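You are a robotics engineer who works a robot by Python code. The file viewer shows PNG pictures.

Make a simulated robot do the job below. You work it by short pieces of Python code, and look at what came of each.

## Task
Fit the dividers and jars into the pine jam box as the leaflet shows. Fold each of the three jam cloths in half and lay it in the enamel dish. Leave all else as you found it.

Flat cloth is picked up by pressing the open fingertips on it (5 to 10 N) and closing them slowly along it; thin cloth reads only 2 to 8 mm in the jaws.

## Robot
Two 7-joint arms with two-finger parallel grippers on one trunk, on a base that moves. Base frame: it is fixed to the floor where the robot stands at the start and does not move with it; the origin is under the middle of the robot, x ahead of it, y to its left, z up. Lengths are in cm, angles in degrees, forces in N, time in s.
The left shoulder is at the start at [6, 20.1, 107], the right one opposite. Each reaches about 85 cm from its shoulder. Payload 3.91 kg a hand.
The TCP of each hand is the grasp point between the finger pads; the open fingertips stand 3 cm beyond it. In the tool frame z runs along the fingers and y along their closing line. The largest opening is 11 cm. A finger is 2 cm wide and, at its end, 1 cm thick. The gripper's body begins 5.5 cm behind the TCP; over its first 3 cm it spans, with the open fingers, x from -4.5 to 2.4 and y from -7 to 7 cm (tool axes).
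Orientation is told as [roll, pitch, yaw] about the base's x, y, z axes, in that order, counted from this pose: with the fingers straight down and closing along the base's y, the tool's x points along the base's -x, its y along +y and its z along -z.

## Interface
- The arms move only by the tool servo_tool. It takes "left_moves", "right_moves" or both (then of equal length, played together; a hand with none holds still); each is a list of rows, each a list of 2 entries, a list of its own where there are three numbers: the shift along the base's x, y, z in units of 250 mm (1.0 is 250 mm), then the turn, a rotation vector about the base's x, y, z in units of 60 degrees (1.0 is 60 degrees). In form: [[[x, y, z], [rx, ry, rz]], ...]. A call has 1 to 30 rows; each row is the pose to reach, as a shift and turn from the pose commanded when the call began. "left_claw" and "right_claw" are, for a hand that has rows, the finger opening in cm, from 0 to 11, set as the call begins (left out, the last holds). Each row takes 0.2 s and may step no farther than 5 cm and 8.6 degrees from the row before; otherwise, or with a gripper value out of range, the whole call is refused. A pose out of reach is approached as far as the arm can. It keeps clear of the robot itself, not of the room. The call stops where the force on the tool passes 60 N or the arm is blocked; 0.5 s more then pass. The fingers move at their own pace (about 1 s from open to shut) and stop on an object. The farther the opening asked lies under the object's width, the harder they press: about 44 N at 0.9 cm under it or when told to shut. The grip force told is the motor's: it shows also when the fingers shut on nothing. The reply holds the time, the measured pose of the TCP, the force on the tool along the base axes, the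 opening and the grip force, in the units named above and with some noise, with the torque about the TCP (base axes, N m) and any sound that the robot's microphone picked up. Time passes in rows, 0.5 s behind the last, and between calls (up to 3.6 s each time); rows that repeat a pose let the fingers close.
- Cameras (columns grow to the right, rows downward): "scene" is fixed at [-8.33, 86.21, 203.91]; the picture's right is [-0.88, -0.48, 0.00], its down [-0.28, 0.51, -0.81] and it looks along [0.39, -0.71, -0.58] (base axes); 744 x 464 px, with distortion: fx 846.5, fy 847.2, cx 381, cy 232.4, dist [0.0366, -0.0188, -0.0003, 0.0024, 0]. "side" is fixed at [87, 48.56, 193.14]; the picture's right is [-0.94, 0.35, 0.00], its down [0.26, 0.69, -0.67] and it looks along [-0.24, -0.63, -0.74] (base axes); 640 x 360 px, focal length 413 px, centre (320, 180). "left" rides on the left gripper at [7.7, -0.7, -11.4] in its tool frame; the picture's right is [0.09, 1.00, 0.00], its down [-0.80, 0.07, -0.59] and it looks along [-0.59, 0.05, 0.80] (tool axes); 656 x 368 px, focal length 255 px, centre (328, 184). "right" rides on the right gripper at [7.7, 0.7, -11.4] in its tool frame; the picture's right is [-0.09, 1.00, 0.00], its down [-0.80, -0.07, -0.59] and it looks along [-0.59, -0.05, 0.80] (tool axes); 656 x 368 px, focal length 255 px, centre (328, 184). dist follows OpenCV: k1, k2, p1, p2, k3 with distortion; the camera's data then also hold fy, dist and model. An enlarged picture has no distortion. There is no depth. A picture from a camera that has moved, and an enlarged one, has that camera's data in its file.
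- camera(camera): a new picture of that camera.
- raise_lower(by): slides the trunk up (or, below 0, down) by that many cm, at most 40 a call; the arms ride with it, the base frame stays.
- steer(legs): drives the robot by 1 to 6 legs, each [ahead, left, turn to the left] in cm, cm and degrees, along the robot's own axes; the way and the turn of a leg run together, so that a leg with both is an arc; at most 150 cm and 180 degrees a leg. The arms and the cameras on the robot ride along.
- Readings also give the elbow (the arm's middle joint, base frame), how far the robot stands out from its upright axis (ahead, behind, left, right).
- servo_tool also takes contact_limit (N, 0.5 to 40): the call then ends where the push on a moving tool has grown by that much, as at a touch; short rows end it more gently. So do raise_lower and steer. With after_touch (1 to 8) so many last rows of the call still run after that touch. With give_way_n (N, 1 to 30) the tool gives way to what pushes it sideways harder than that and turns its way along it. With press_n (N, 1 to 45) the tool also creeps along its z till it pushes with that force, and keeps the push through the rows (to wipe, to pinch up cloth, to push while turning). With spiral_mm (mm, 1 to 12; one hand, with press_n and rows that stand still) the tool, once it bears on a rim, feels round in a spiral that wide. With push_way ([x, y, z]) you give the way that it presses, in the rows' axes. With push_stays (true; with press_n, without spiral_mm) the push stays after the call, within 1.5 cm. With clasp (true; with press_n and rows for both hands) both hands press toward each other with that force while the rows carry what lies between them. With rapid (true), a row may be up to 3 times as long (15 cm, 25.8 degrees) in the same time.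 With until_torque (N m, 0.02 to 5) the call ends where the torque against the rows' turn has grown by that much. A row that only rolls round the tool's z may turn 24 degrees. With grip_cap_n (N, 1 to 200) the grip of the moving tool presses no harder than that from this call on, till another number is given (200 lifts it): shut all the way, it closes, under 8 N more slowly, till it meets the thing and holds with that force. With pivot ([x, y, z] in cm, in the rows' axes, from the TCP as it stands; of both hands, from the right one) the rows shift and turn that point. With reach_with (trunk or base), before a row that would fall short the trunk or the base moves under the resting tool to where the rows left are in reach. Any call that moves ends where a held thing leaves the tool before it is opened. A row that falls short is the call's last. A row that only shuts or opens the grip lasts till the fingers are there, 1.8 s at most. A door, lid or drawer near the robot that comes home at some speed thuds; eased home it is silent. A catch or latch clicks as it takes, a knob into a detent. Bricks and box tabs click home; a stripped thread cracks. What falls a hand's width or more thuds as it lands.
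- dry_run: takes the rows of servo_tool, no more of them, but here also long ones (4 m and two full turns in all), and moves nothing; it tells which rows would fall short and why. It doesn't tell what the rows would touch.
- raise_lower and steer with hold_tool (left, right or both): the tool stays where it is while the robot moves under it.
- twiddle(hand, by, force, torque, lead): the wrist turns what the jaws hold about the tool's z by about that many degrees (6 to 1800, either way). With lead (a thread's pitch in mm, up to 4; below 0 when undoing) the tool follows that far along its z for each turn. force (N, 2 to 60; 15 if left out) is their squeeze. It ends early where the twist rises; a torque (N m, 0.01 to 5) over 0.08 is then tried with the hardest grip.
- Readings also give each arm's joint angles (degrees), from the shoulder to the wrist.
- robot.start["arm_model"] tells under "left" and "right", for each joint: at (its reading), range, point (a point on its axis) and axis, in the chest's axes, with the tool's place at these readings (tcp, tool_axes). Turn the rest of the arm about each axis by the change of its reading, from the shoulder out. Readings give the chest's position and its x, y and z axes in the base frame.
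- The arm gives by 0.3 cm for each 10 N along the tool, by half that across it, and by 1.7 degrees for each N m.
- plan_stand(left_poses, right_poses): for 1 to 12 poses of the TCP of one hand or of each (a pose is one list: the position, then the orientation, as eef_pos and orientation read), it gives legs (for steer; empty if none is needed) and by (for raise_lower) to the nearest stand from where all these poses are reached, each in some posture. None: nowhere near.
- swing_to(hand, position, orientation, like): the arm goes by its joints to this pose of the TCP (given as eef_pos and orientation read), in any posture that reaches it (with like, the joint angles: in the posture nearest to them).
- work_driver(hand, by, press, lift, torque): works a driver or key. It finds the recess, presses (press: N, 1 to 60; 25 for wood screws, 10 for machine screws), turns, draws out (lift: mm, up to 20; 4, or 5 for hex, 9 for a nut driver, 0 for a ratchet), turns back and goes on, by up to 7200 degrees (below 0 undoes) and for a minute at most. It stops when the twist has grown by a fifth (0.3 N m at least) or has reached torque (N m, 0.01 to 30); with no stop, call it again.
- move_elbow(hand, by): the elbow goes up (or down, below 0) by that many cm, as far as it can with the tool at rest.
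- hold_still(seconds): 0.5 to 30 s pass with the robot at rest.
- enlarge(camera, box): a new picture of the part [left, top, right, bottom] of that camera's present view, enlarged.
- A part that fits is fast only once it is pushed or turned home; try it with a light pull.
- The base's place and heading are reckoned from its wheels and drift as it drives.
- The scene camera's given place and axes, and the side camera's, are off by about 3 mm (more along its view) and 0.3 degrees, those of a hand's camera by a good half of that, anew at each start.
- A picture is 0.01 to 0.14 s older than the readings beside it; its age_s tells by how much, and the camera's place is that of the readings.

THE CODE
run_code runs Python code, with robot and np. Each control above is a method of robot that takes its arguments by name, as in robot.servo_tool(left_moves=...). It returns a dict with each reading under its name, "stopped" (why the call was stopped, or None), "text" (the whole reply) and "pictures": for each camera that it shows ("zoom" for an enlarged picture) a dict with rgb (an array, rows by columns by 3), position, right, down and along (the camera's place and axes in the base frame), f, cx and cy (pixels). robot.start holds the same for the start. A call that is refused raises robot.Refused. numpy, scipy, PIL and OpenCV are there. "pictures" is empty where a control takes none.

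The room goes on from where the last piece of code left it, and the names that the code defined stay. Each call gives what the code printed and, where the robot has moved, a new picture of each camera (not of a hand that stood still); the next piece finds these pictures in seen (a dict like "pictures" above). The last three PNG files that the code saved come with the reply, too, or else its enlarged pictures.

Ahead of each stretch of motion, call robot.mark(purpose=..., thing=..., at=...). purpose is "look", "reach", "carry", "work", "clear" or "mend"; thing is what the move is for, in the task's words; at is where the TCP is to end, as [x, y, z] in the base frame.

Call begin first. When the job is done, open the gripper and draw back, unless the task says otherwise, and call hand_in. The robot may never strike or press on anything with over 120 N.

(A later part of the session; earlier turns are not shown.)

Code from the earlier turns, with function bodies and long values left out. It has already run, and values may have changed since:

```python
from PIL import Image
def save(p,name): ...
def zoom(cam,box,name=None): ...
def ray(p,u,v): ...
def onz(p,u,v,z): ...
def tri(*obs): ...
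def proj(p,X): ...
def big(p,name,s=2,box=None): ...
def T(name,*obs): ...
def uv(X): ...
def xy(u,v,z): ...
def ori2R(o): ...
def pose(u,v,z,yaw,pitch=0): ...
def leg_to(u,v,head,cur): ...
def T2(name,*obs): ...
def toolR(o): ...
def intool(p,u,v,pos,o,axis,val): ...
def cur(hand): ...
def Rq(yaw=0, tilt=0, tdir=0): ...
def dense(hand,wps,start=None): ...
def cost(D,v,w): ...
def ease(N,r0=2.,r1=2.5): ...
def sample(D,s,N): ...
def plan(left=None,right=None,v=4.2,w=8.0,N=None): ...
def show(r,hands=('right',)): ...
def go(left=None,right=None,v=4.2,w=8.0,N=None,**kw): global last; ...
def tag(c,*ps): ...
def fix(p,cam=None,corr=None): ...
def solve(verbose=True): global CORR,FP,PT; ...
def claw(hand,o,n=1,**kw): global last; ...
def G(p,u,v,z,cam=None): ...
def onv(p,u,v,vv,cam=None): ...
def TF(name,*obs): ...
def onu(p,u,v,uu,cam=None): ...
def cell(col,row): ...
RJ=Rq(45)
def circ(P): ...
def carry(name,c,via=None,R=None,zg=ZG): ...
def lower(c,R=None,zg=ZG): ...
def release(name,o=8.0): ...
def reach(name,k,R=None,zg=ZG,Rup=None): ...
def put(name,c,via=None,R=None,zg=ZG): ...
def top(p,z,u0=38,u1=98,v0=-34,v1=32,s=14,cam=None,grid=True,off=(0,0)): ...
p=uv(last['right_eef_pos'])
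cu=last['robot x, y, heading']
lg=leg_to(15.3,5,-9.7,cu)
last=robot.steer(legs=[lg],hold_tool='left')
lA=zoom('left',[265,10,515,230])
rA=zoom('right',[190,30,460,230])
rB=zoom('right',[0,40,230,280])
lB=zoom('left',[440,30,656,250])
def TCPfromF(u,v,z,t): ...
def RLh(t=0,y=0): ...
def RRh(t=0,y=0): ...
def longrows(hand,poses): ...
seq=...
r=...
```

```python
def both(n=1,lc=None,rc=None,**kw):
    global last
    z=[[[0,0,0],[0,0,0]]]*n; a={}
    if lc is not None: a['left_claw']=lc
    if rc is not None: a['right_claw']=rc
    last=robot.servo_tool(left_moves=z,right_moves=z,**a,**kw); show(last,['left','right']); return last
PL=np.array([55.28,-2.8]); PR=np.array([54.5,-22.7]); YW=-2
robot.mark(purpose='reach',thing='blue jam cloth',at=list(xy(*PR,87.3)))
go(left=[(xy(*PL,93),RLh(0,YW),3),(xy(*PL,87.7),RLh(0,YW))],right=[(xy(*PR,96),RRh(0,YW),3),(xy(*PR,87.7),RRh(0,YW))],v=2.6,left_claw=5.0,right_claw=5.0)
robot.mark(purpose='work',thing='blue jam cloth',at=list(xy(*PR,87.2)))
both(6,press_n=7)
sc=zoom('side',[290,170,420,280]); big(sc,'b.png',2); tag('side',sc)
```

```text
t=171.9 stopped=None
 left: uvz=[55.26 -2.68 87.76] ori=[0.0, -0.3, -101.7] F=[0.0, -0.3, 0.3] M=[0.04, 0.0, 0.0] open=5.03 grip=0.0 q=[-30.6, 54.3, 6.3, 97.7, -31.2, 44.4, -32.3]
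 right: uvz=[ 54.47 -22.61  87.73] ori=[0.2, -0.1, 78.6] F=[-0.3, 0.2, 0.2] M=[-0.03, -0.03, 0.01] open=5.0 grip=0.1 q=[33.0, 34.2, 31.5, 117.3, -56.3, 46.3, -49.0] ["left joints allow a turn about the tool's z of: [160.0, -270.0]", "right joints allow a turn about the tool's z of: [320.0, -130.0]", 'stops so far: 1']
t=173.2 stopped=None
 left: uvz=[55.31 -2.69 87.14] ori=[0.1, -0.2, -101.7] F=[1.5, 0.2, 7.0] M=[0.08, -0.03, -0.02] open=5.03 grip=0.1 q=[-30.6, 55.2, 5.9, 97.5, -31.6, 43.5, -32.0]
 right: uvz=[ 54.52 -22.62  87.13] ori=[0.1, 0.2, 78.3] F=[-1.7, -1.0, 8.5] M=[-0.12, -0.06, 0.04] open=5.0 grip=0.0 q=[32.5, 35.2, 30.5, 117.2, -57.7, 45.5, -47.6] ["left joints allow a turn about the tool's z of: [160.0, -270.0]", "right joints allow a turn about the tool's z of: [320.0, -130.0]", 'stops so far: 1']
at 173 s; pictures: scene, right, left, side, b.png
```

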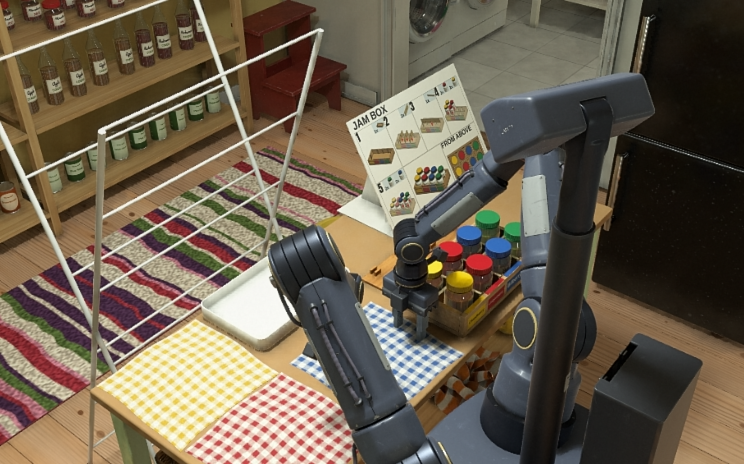

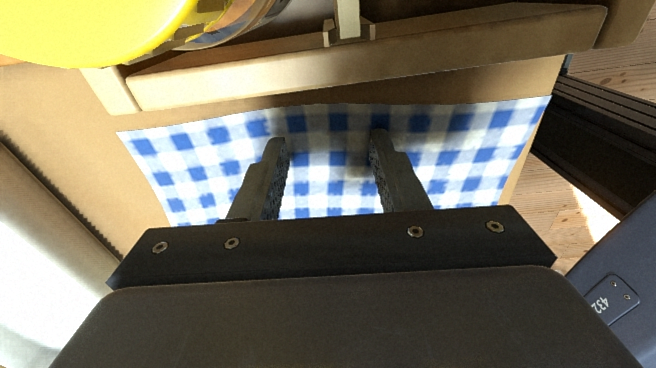

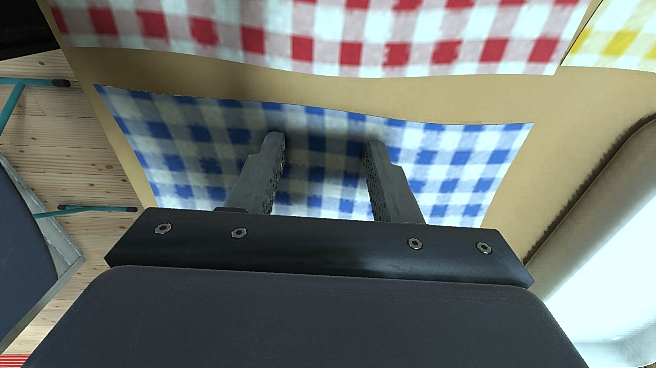

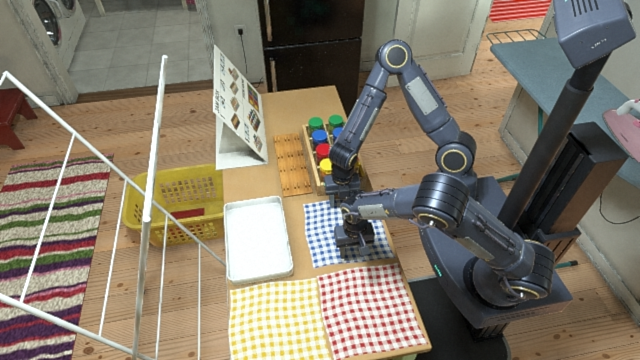

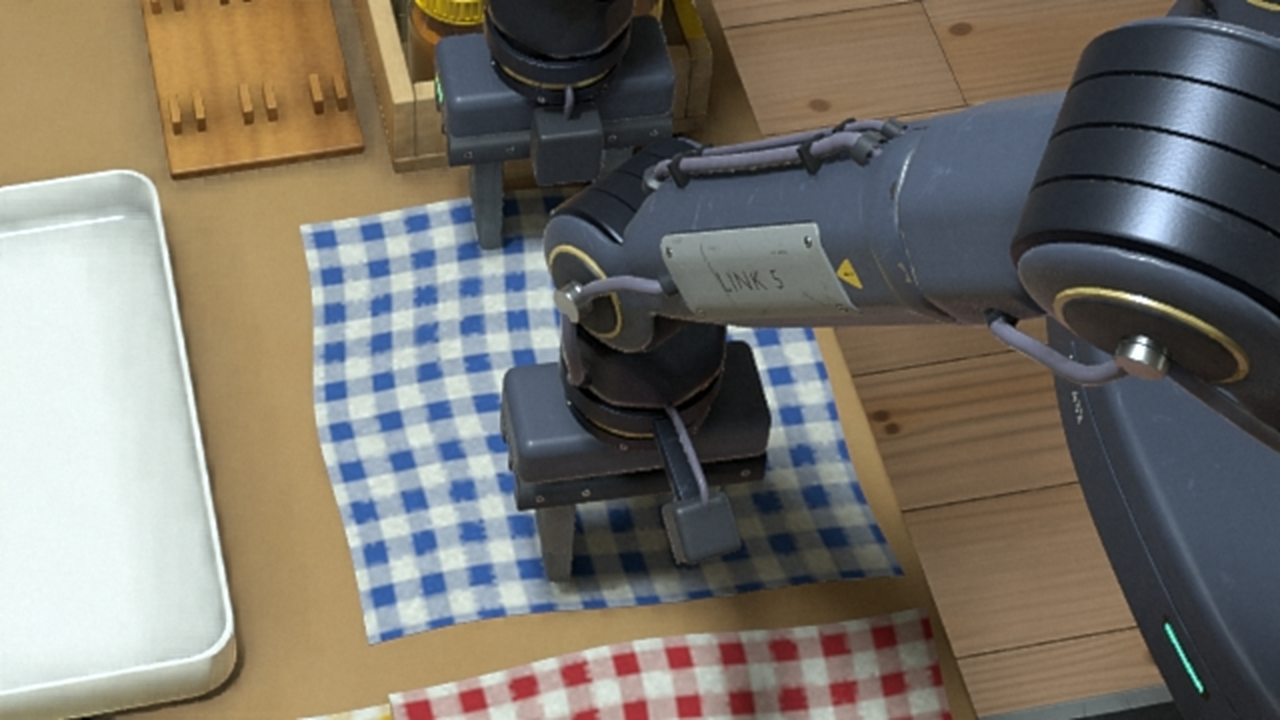

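```python
both(9,lc=0,rc=0,press_n=7,grip_cap_n=25)
sc=zoom('side',[290,170,420,280]); big(sc,'b.png',2); tag('side',sc)
ra=zoom('right',[215,60,445,220]); big(ra,'a.png',1.5)
la=zoom('left',[215,60,445,220]); big(la,'c.png',1.5)
```

```text
t=177.6 stopped=None
 left: uvz=[55.28 -2.69 87.14] ori=[0.2, -0.1, -101.7] F=[-0.1, -0.9, 6.6] M=[0.08, 0.0, 0.01] open=0.21 grip=27.0 q=[-30.8, 55.2, 5.8, 97.6, -31.7, 43.5, -31.9]
 right: uvz=[ 54.54 -22.59  87.13] ori=[0.0, 0.1, 78.4] F=[-2.1, 0.1, 7.5] M=[-0.06, 0.05, 0.0] open=0.2 grip=27.1 q=[32.4, 35.1, 30.4, 117.2, -57.5, 45.4, -47.8] ["left joints allow a turn about the tool's z of: [160.0, -270.0]", "right joints allow a turn about the tool's z of: [320.0, -130.0]", 'stops so far: 1']
at 178 s; pictures: scene, right, left, side, b.png, a.png, c.png
```

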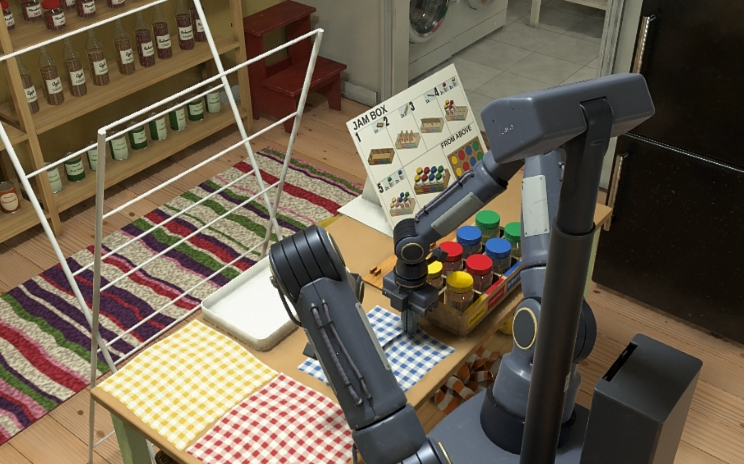

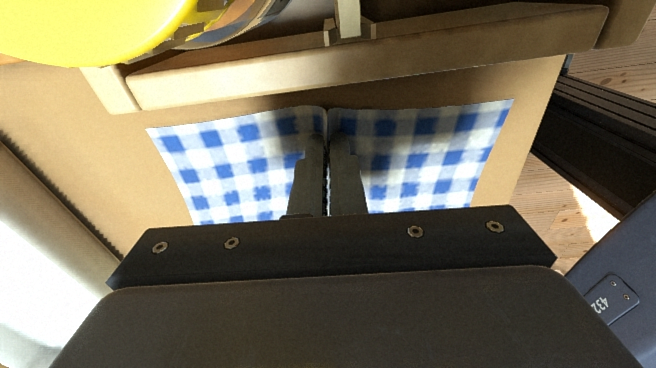

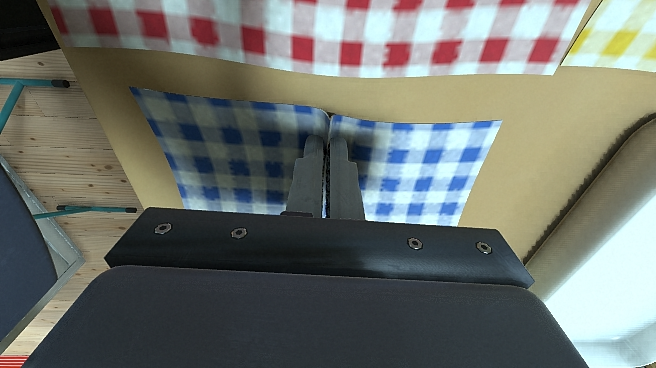

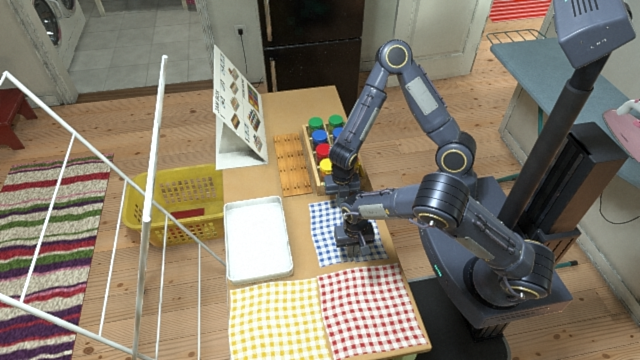

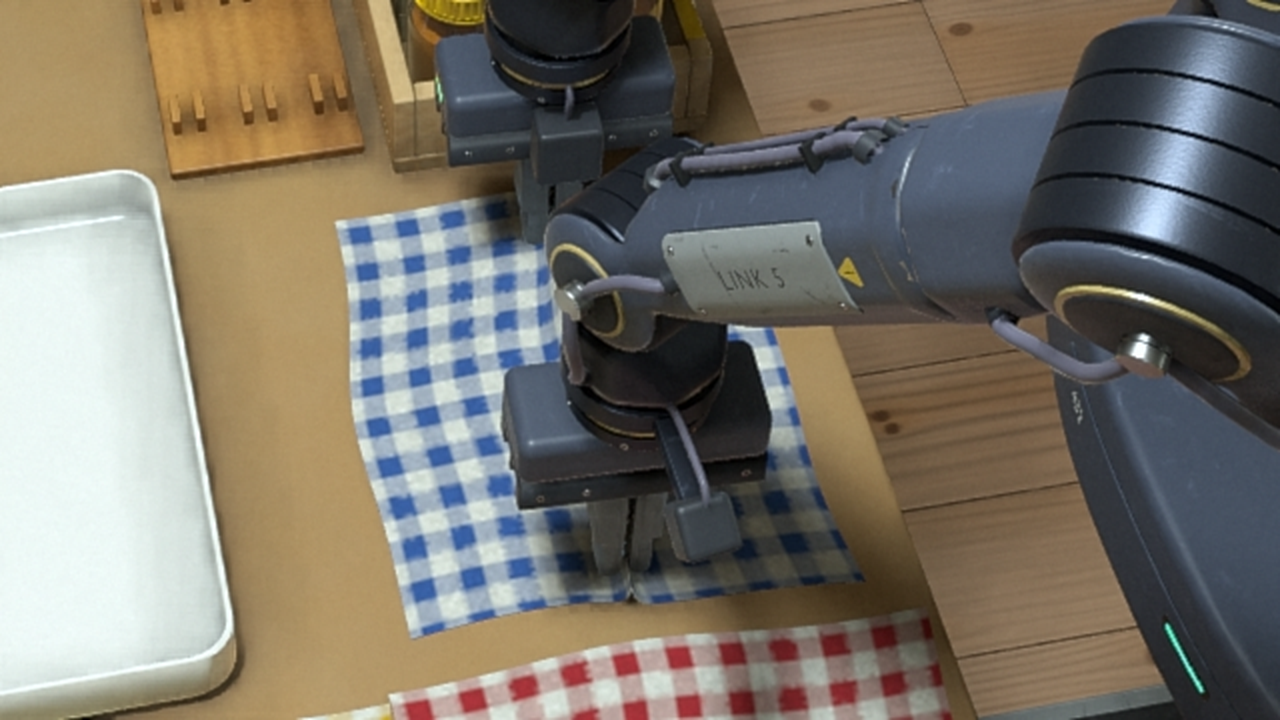

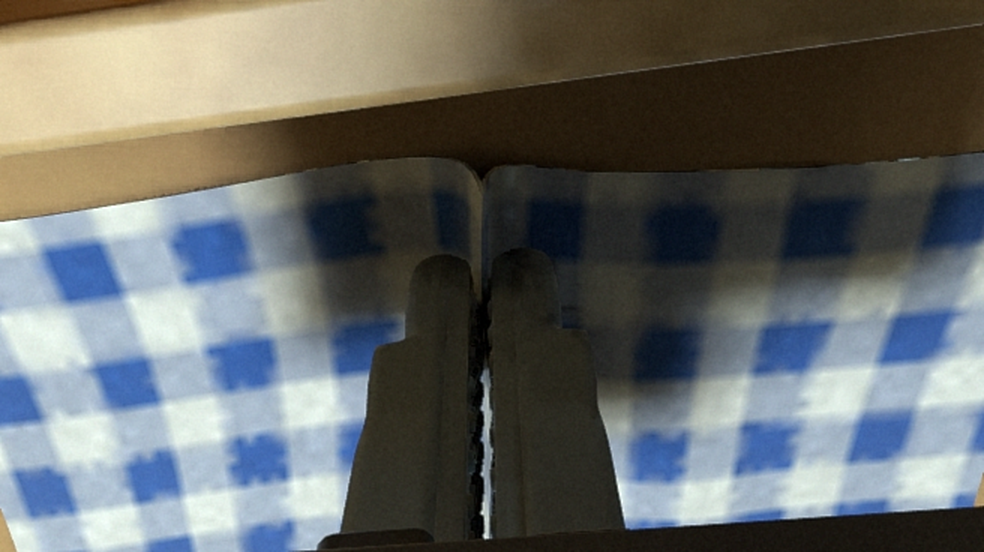

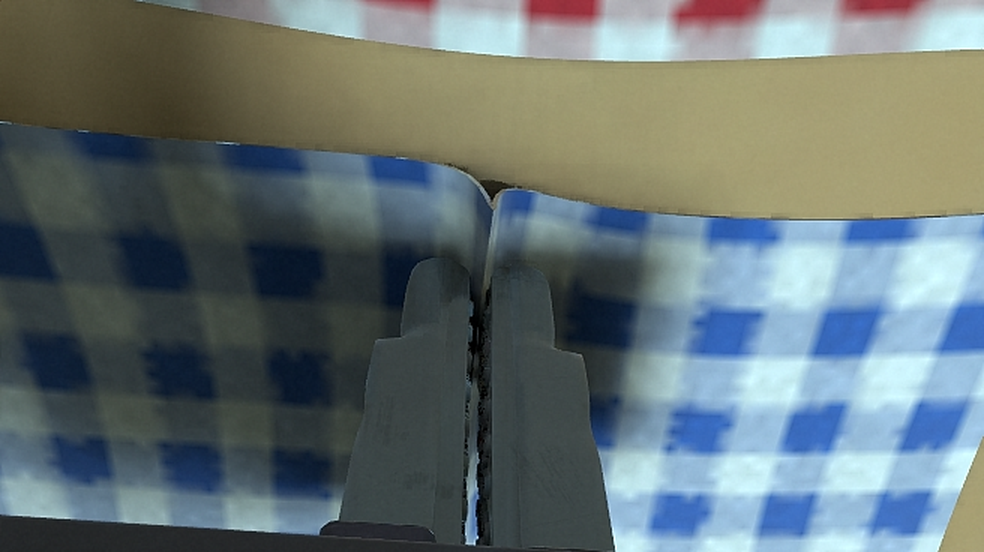

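```python
def pairpose(q,hs):
    u,v,z,t,y=q; a=np.radians(y); out={}
    for h,sg in (('left',1),('right',-1)):
        R=Rq(-90*sg+y,t,y); F=xy(u-sg*hs*np.sin(a),v+sg*hs*np.cos(a),z)
        out[h]=(F-2.9*R.apply([0,0,-1]),R)
    return out
def pairstate():
    F={};D=[]
    for h in ('left','right'):
        p,r=cur(h); d=r.apply([0,0,-1]); F[h]=uv(p+2.9*d); D.append(uv(d))
    c=(F['left']+F['right'])/2; e=F['left']-F['right']; d=np.mean(D,0)
    return np.r_[c,np.degrees(np.arctan2(d[0],-d[2])),np.degrees(np.arctan2(-e[0],e[1]))],np.linalg.norm(e)/2
def pairplan(wps,hs=None,v=3.0,w=6.0):
    q0,h0=pairstate(); hs=hs or h0
    pts=[q0]+[np.array(x[:5],float) for x in wps]; rad=[0]+[x[5] if len(x)>5 else 3 for x in wps]
    out=[pts[0]]
    for i in range(1,len(pts)):
        a,b=pts[i-1],pts[i]; q=out[-1]
        if i<len(pts)-1 and rad[i]>0:
            c=pts[i+1]; fa=min(rad[i]/np.linalg.norm((b-a)[:3]),.5 if i>1 else .9); fc=min(rad[i]/np.linalg.norm((c-b)[:3]),.5 if i<len(pts)-2 else .9)
            s=b+(a-b)*fa; e=b+(c-b)*fc
            out+=[q+(s-q)*t for t in np.linspace(0,1,30)[1:]]+[(1-t)**2*s+2*t*(1-t)*b+t*t*e for t in np.linspace(0,1,30)[1:]]
        else: out+=[q+(b-q)*t for t in np.linspace(0,1,30)[1:]]
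    D=np.array(out); s=cost(D,v,w); N=int(np.ceil(s[-1]+2.8)); e=ease(N,2.5,3.)*s[-1]
    Q=np.stack([np.interp(e,s,D[:,k]) for k in range(5)],1)
    m={'left_moves':[],'right_moves':[]}; b0=pairpose(q0,h0)
    for i,q in enumerate(Q):
        f=min(1,(i+1)/min(N,6)); pp=pairpose(q,h0+(hs-h0)*f)
        for h in ('left','right'):
            p0,r0=cur(h); p,R=pp[h]; p=p+(1-f)*(p0-b0[h][0])
            m[h+'_moves'].append([list(map(float,(p-p0)/25)),list(map(float,(R*r0.inv()).as_rotvec(degrees=True)/60))])
    return m
def pair(wps,hs=None,v=3.0,w=6.0,**kw):
    global last
    m=pairplan(wps,hs,v,w); last=robot.servo_tool(**m,**kw); show(last,['left','right']); print('pair',pairstate(),len(m['left_moves'])); return last
q,h=pairstate(); print(q,h)
W=[(q[0],q[1],99.5,0,q[4],4),(88,-13.5,100,40,0)]
print(robot.dry_run(**pairplan(W))['text'])
robot.mark(purpose='work',thing='blue jam cloth',at=list(pairpose(W[-1],h)['right'][0]))
pair(W,v=2.8)
sc=zoom('side',[205,150,345,290]); big(sc,'b.png',2); tag('side',sc)
cb=zoom('scene',[190,180,400,360]); big(cb,'c.png',1.7); tag('scene',cb)
```

```text
[ 54.92 -12.65  84.24   0.1   -2.18] 9.95727710681739
every row is in reach
t=182.1 stopped=None
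 left: uvz=[ 86.17  -3.57 101.88] ori=[39.9, 0.0, -99.8] F=[0.1, -0.2, 0.1] M=[0.0, 0.05, 0.0] open=0.21 grip=27.1 q=[-29.4, 66.2, -1.7, 48.0, -46.3, 45.2, -41.3]
 right: uvz=[ 86.13 -23.49 101.92] ori=[-39.9, -0.4, 80.1] F=[-0.2, -0.1, -0.2] M=[0.01, 0.0, 0.03] open=0.2 grip=26.9 q=[20.5, 47.2, 33.1, 70.1, -65.5, 38.5, -58.7] ["left joints allow a turn about the tool's z of: [130.0, -240.0]", "right joints allow a turn about the tool's z of: [300.0, -110.0]", 'stops so far: 1']
pair (array([ 88.01, -13.53,  99.68,  39.9 ,  -0.13]), np.float64(9.955013333112985)) 20
at 183 s; pictures: scene, right, left, side, b.png, c.png
```

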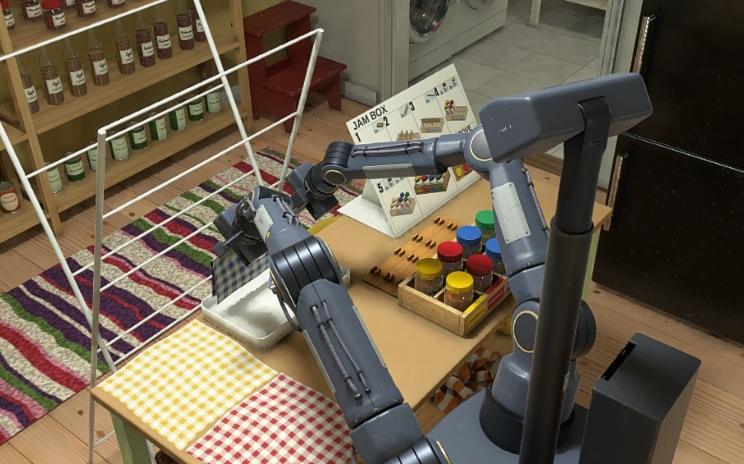

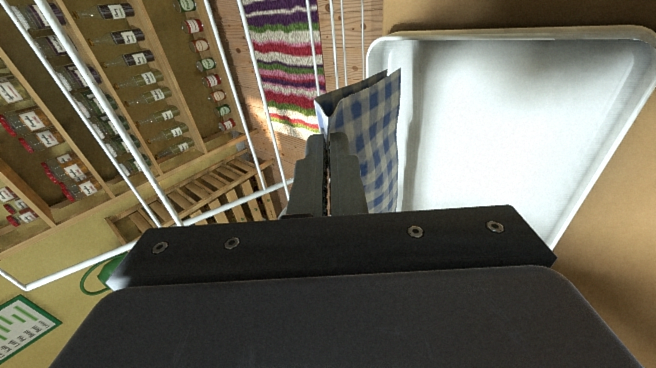

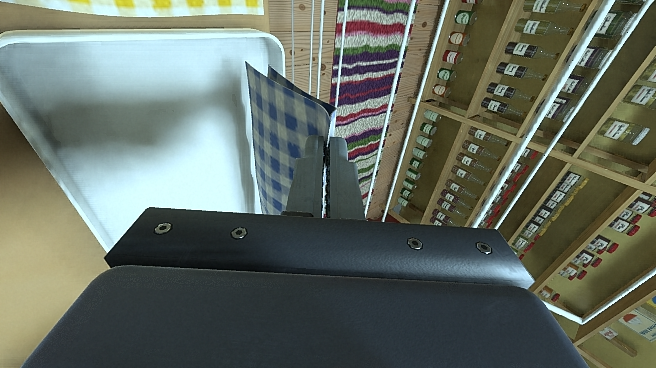

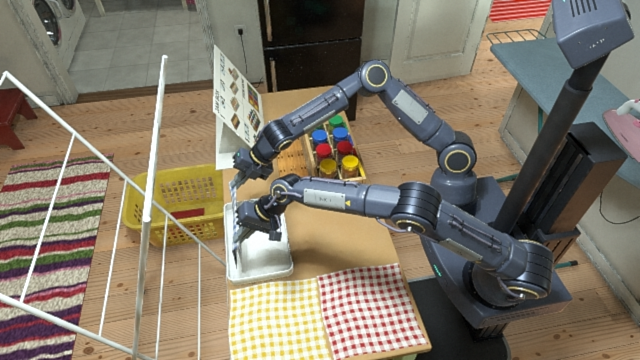

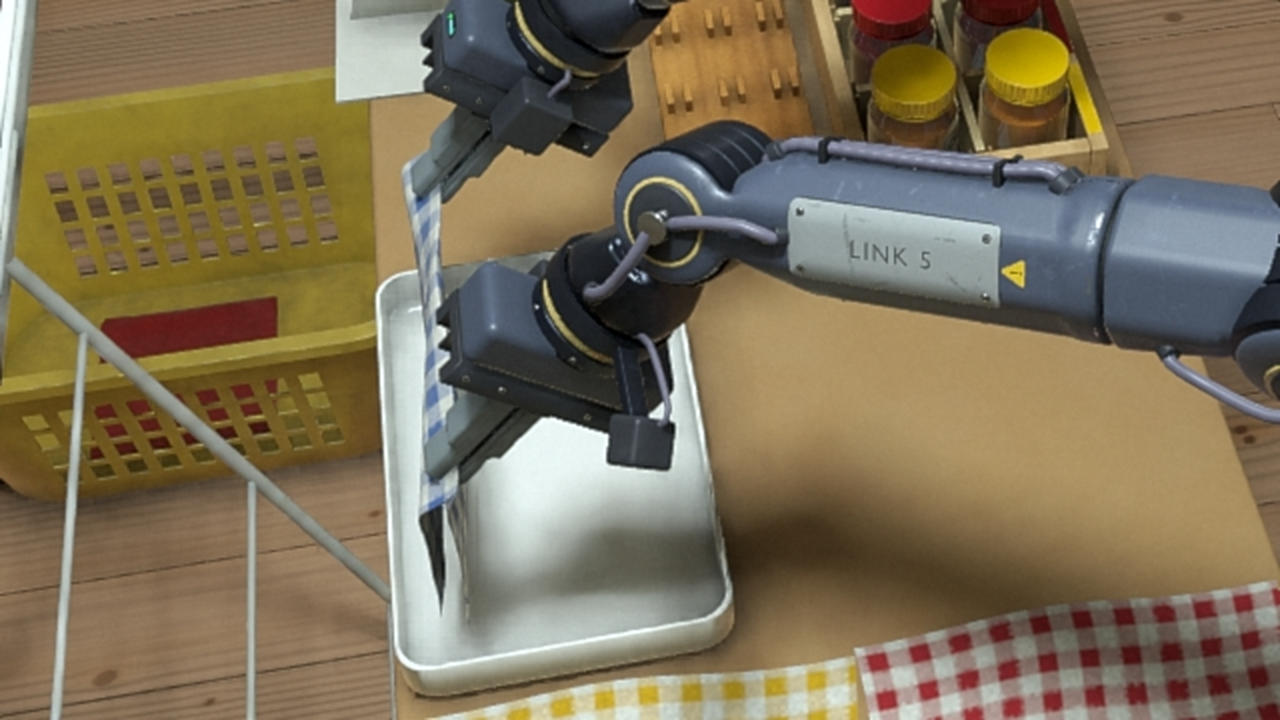

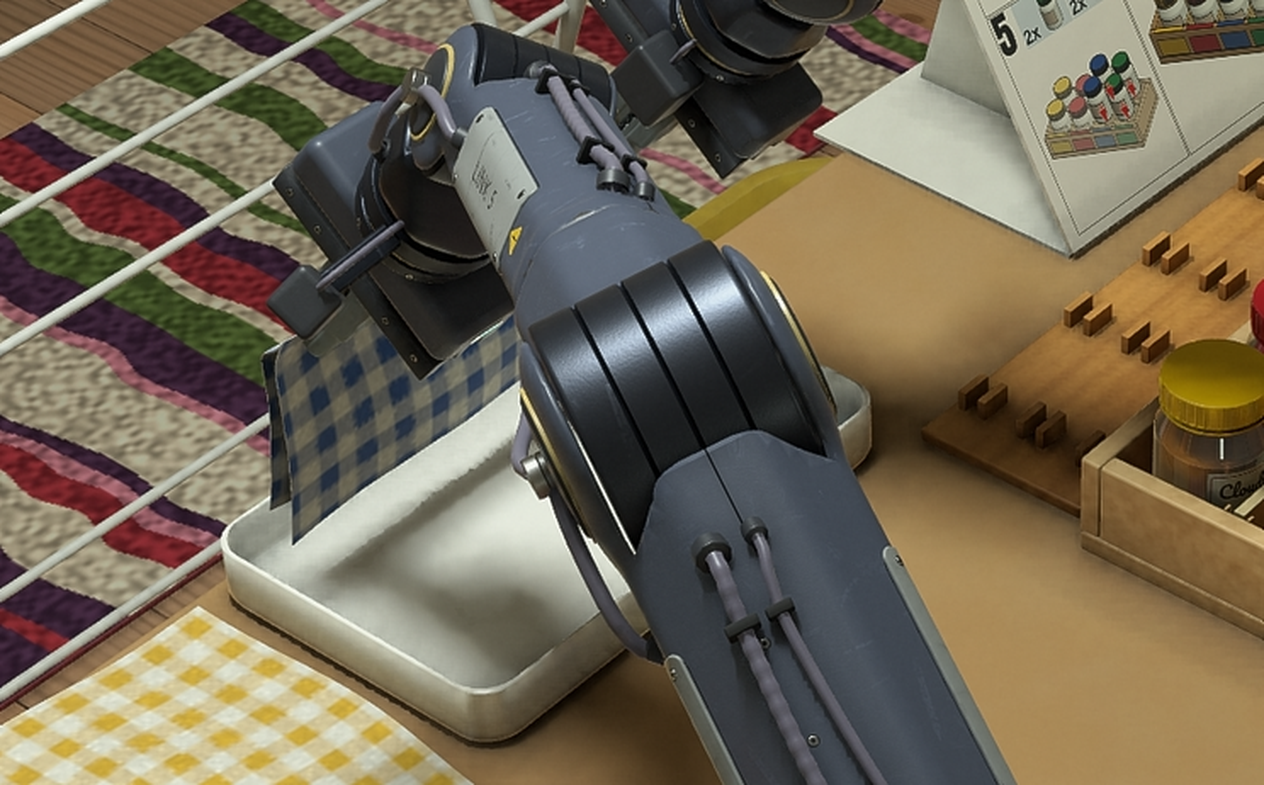

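```python
SL=dict(seen['left']); SR=dict(seen['right']); tag('left',SL); tag('right',SR)
k=2/1.7
TF('near layer L',(sc,467,620),(cb,294*k,546*k),(SL,246*2,61*2))
TF('far layer L',(sc,442,612),(cb,271*k,509*k),(SL,268*2,64*2))
print('R',onv(SR,401*2,68*2,-25.4),onv(SR,387*2,69*2,-25.8))
la=zoom('left',[215,40,375,220]); big(la,'a.png',1.5)
ra=zoom('right',[280,40,440,220]); big(ra,'b.png',1.5)
```

```text
near layer L [88.59 -0.92 88.2 ] [0.29 0.07 0.24]
far layer L [89.78 -0.82 89.83] [0.17 0.07 0.22]
R [ 88.86 -25.4   88.57] [ 89.03 -25.8   90.67]
at 183 s; pictures: a.png, b.png
```

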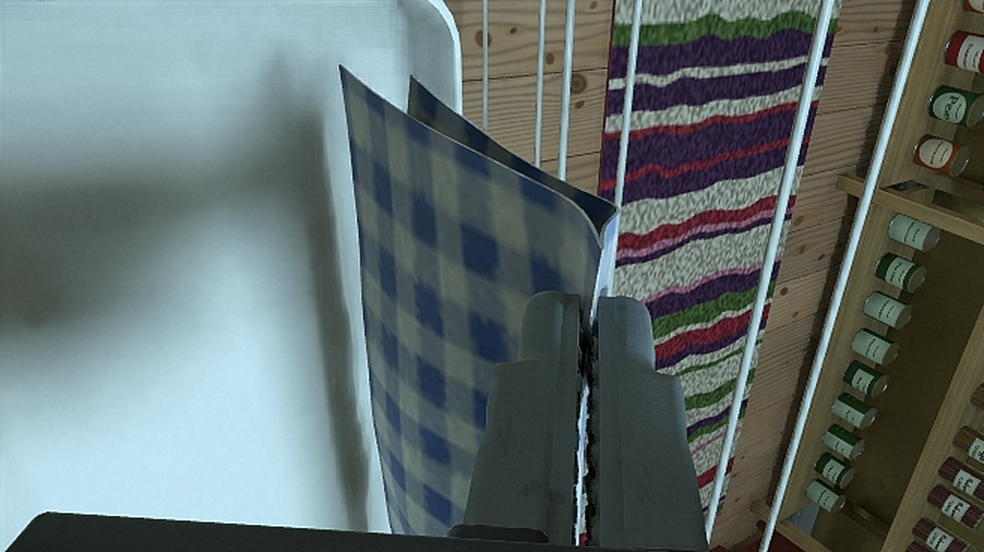

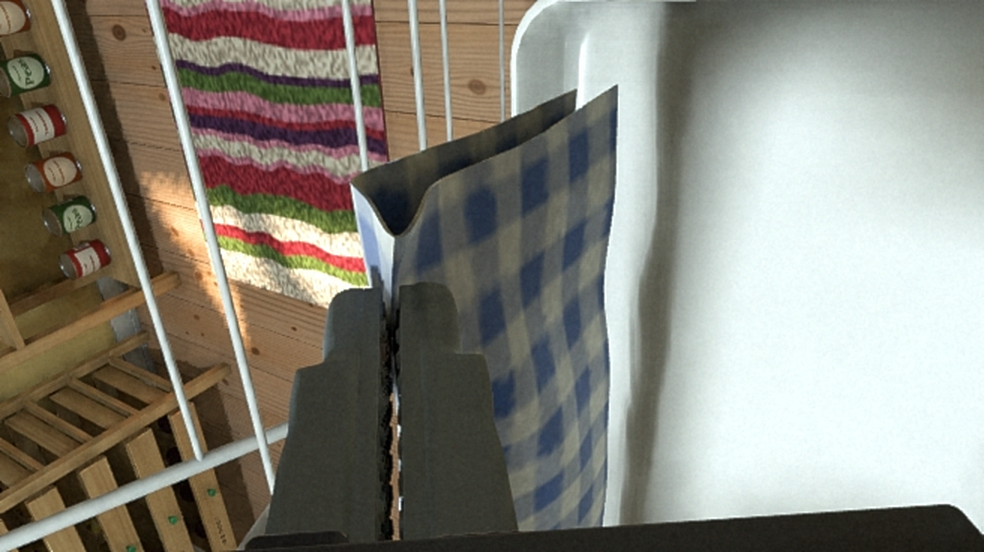

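```python
W=[(90.4,-13.6,96.7,40,0,1.2),(86.9,-13.6,94.2,40,0,2),(80.0,-13.6,86.9,40,0)]
print(robot.dry_run(**pairplan(W,v=1.1))['text'])
robot.mark(purpose='carry',thing='blue jam cloth',at=list(pairpose(W[-1],h)['right'][0]))
pair(W,v=1.1)
sc=zoom('side',[205,180,325,295]); big(sc,'b.png',2); tag('side',sc)
la=zoom('left',[230,20,480,220]); big(la,'a.png',1.5)
ra=zoom('right',[180,20,430,220]); big(ra,'c.png',1.5)
```

```text
every row is in reach
t=186.7 stopped=None
 left: uvz=[78.06 -3.62 89.1 ] ori=[39.8, 0.0, -99.8] F=[0.0, -0.5, 0.6] M=[0.05, 0.08, 0.03] open=0.21 grip=27.1 q=[-40.5, 68.6, -19.8, 75.5, -56.3, 21.6, -10.5]
 right: uvz=[ 78.04 -23.54  89.13] ori=[-40.3, 0.2, 80.6] F=[0.2, -0.1, -0.1] M=[0.03, 0.04, 0.02] open=0.2 grip=26.7 q=[20.1, 46.5, 16.4, 94.5, -106.7, 18.9, -10.8] ["left joints allow a turn about the tool's z of: [170.0, -270.0]", "right joints allow a turn about the tool's z of: [240.0, -230.0]", 'stops so far: 1']
pair (array([ 79.91, -13.58,  86.9 ,  40.05,   0.01]), np.float64(9.95594106616232)) 19
at 187 s; pictures: scene, right, left, side, b.png, a.png, c.png
```

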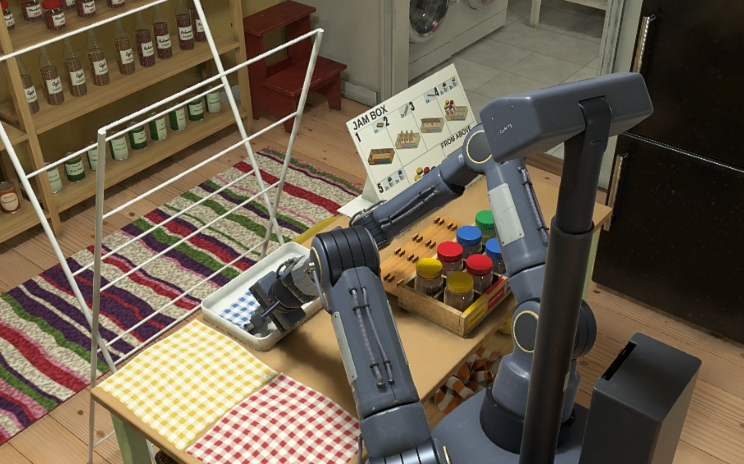

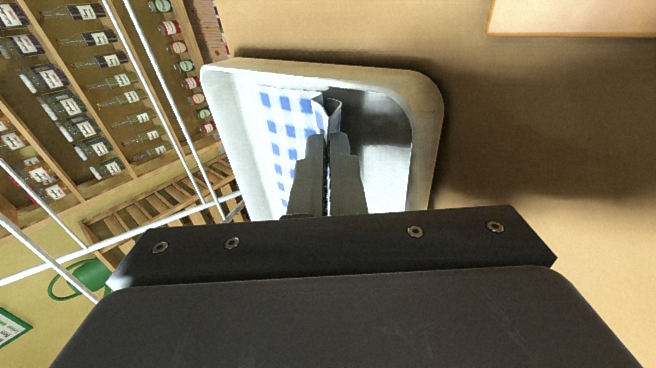

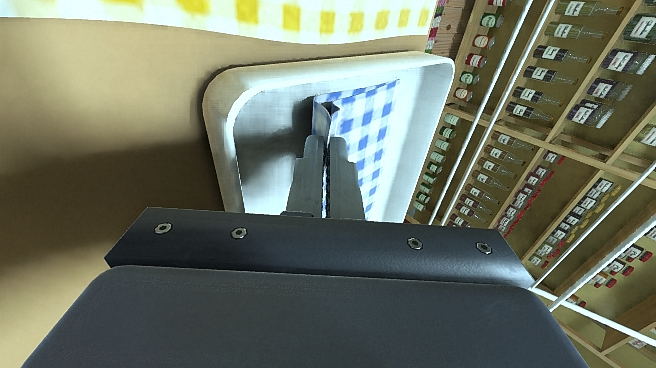

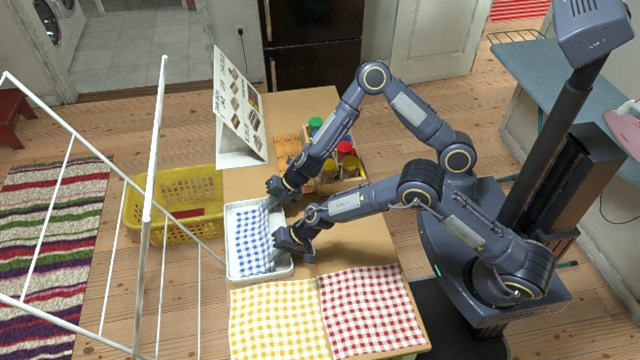

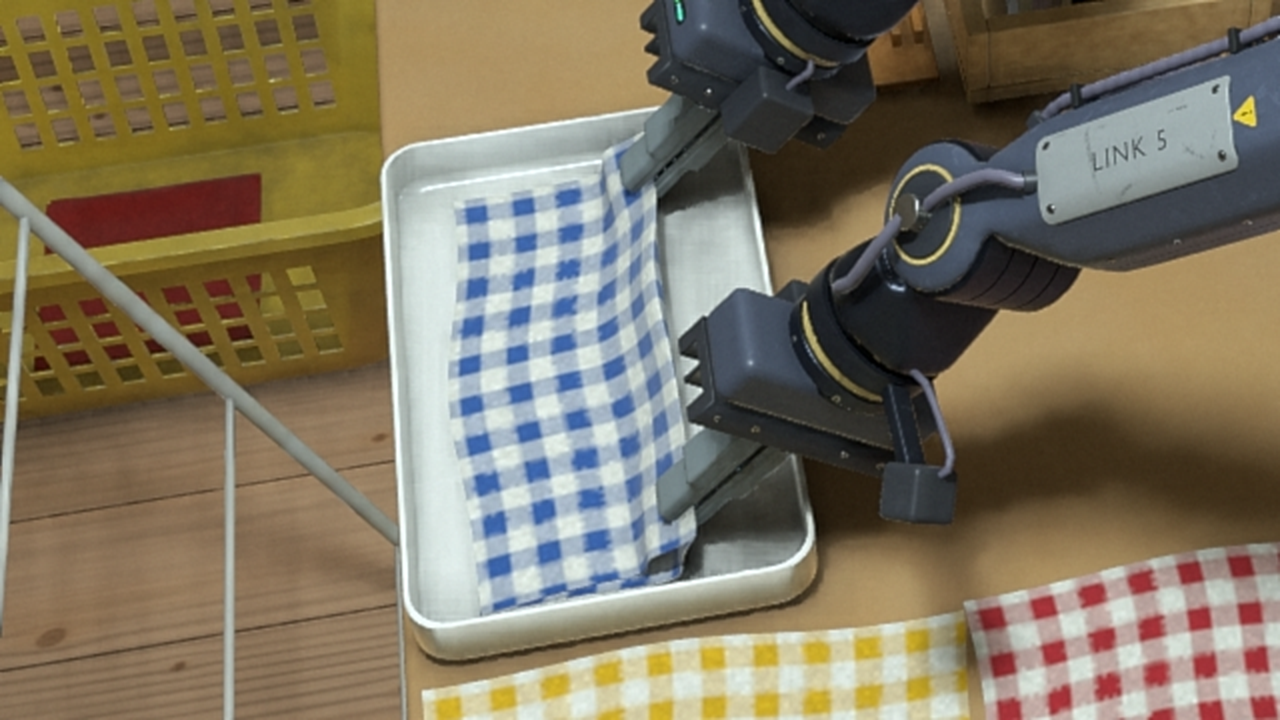

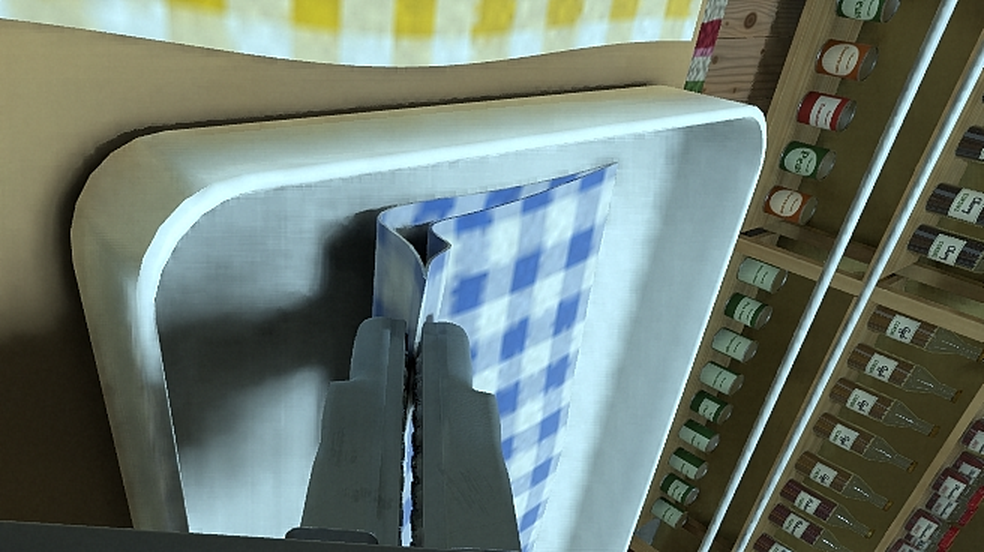

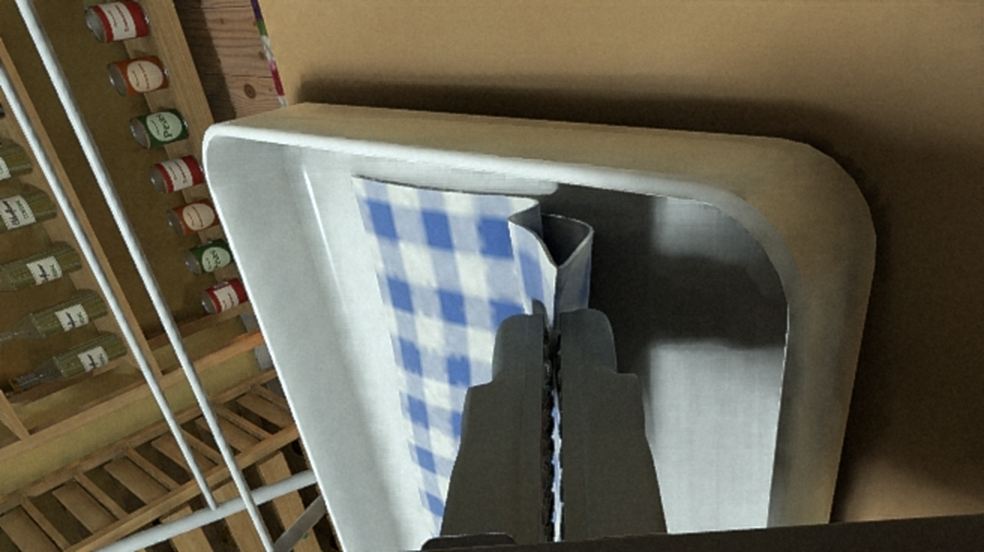

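```python
print('edges',G(sc,456,201,84.6),G(sc,449,390,84.6),G(sc,482,612,84.6))
robot.mark(purpose='clear',thing='blue jam cloth',at=list(pairpose((74,-13.6,93,40,0),h)['right'][0]))
both(1,lc=2.2,rc=2.2)
sc=zoom('side',[205,180,325,295]); big(sc,'b.png',2); tag('side',sc)
la=zoom('left',[230,20,480,220]); big(la,'a.png',1.5)
ra=zoom('right',[180,20,430,220]); big(ra,'c.png',1.5)
```

```text
edges [ 89.78 -25.86  84.6 ] [ 90.69 -13.86  84.6 ] [89.73 -1.09 84.6 ]
t=187.5 stopped=None
 left: uvz=[78.11 -3.63 89.13] ori=[39.8, 0.0, -99.8] F=[0.1, -0.2, 0.6] M=[0.03, 0.07, 0.01] open=2.21 grip=0.0 q=[-40.4, 68.5, -19.6, 75.3, -56.2, 21.8, -10.8]
 right: uvz=[ 78.09 -23.55  89.13] ori=[-40.2, 0.2, 80.6] F=[0.4, -0.2, 0.0] M=[0.02, 0.05, 0.01] open=2.2 grip=0.1 q=[20.0, 46.5, 16.3, 94.4, -106.0, 18.7, -11.4] ["left joints allow a turn about the tool's z of: [170.0, -270.0]", "right joints allow a turn about the tool's z of: [240.0, -230.0]", 'stops so far: 1']
at 188 s; pictures: scene, right, left, side, b.png, a.png, c.png
```

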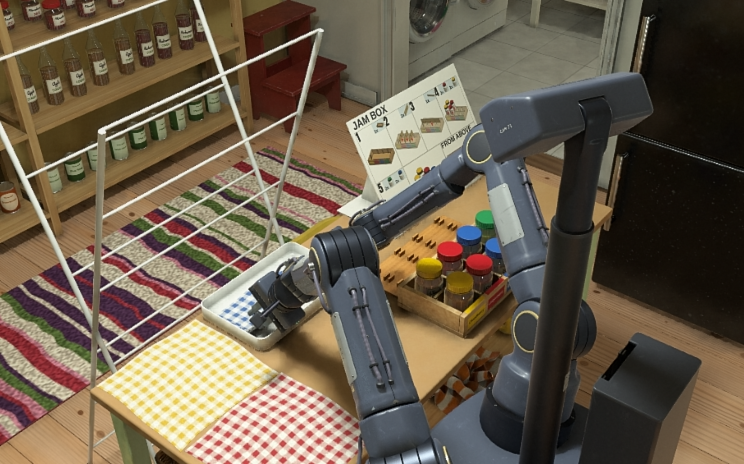

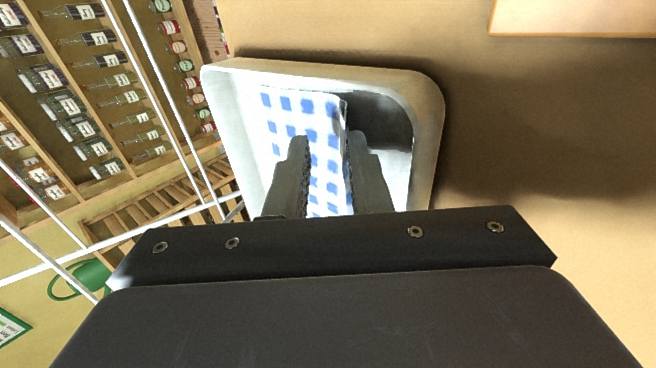

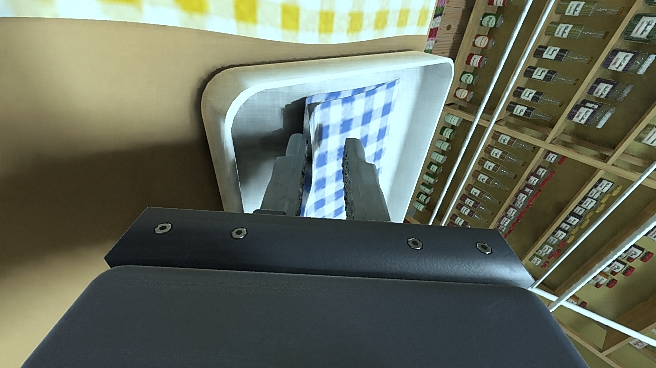

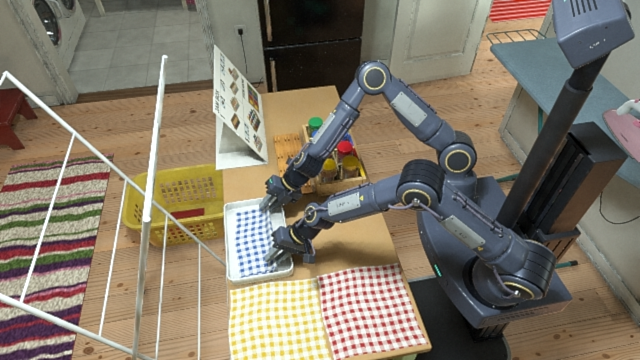

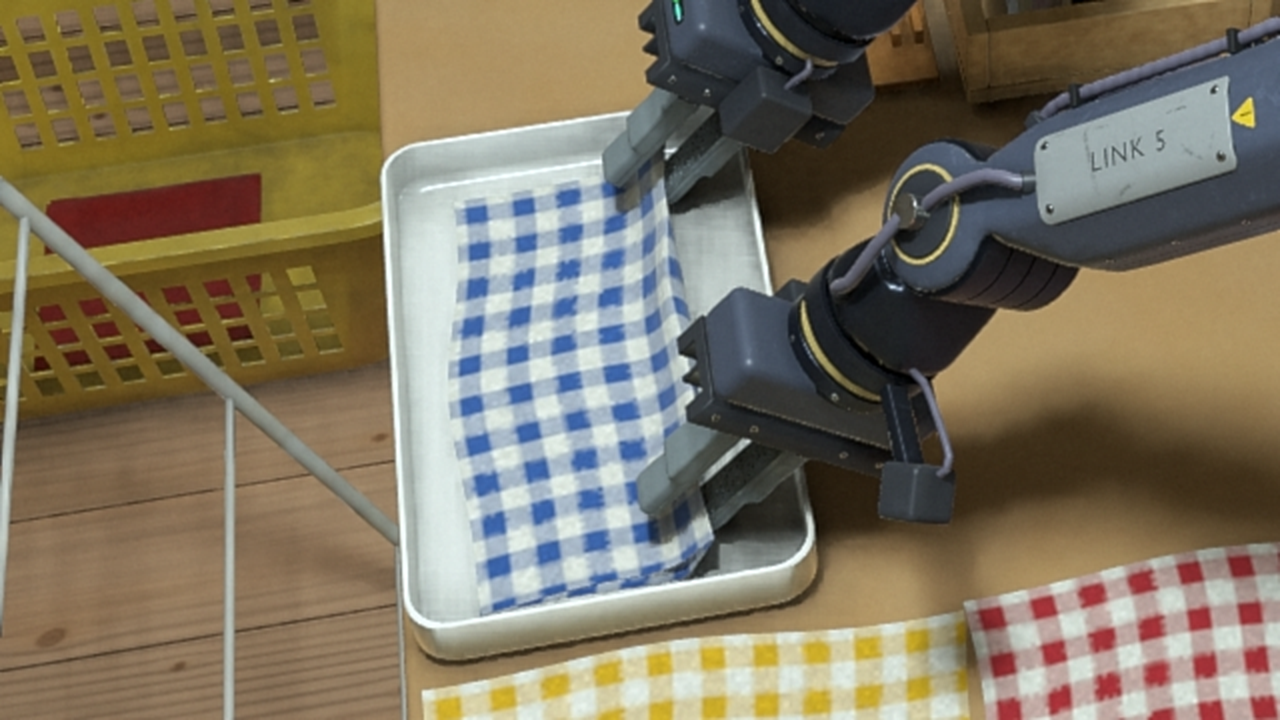

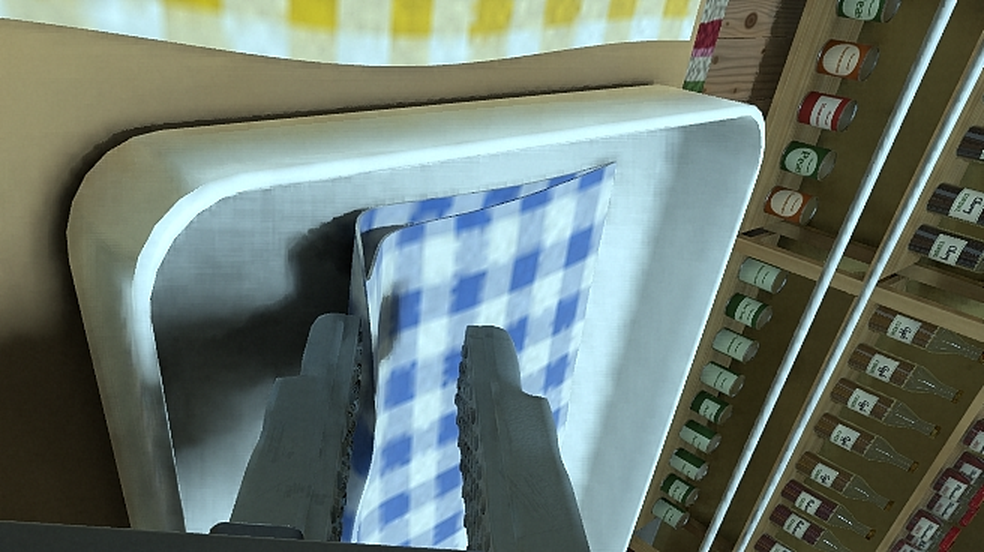

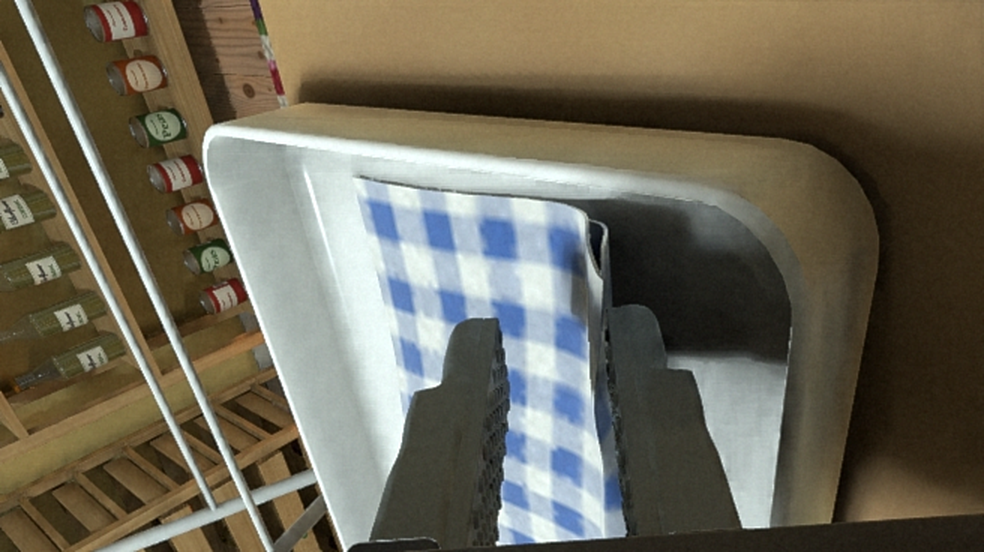

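```python
pair([(76.9,-13.6,89.7,40,0,1.5),(73,-12.5,95,35,0)],v=1.5)
sc=zoom('side',[205,180,325,295]); big(sc,'b.png',2); tag('side',sc)
la=zoom('left',[250,20,500,220]); big(la,'a.png',1.5)
ra=zoom('right',[160,20,410,220]); big(ra,'c.png',1.5)
```

```text
t=190.1 stopped=None
 left: uvz=[71.33 -2.48 97.34] ori=[35.1, 0.0, -99.5] F=[0.0, -0.4, 0.4] M=[0.05, 0.04, 0.03] open=2.21 grip=0.0 q=[-43.3, 51.7, -13.7, 88.0, -51.1, 31.2, -17.9]
 right: uvz=[ 71.34 -22.39  97.46] ori=[-35.0, 0.0, 80.1] F=[0.4, -0.2, -0.2] M=[0.02, 0.03, 0.01] open=2.2 grip=0.1 q=[20.3, 29.6, 22.0, 105.4, -74.7, 25.6, -36.0] ["left joints allow a turn about the tool's z of: [160.0, -270.0]", "right joints allow a turn about the tool's z of: [330.0, -140.0]", 'stops so far: 1']
pair (array([ 73.  , -12.43,  95.03,  35.05,   0.03]), np.float64(9.962043868422013)) 11
at 190 s; pictures: scene, right, left, side, b.png, a.png, c.png
```

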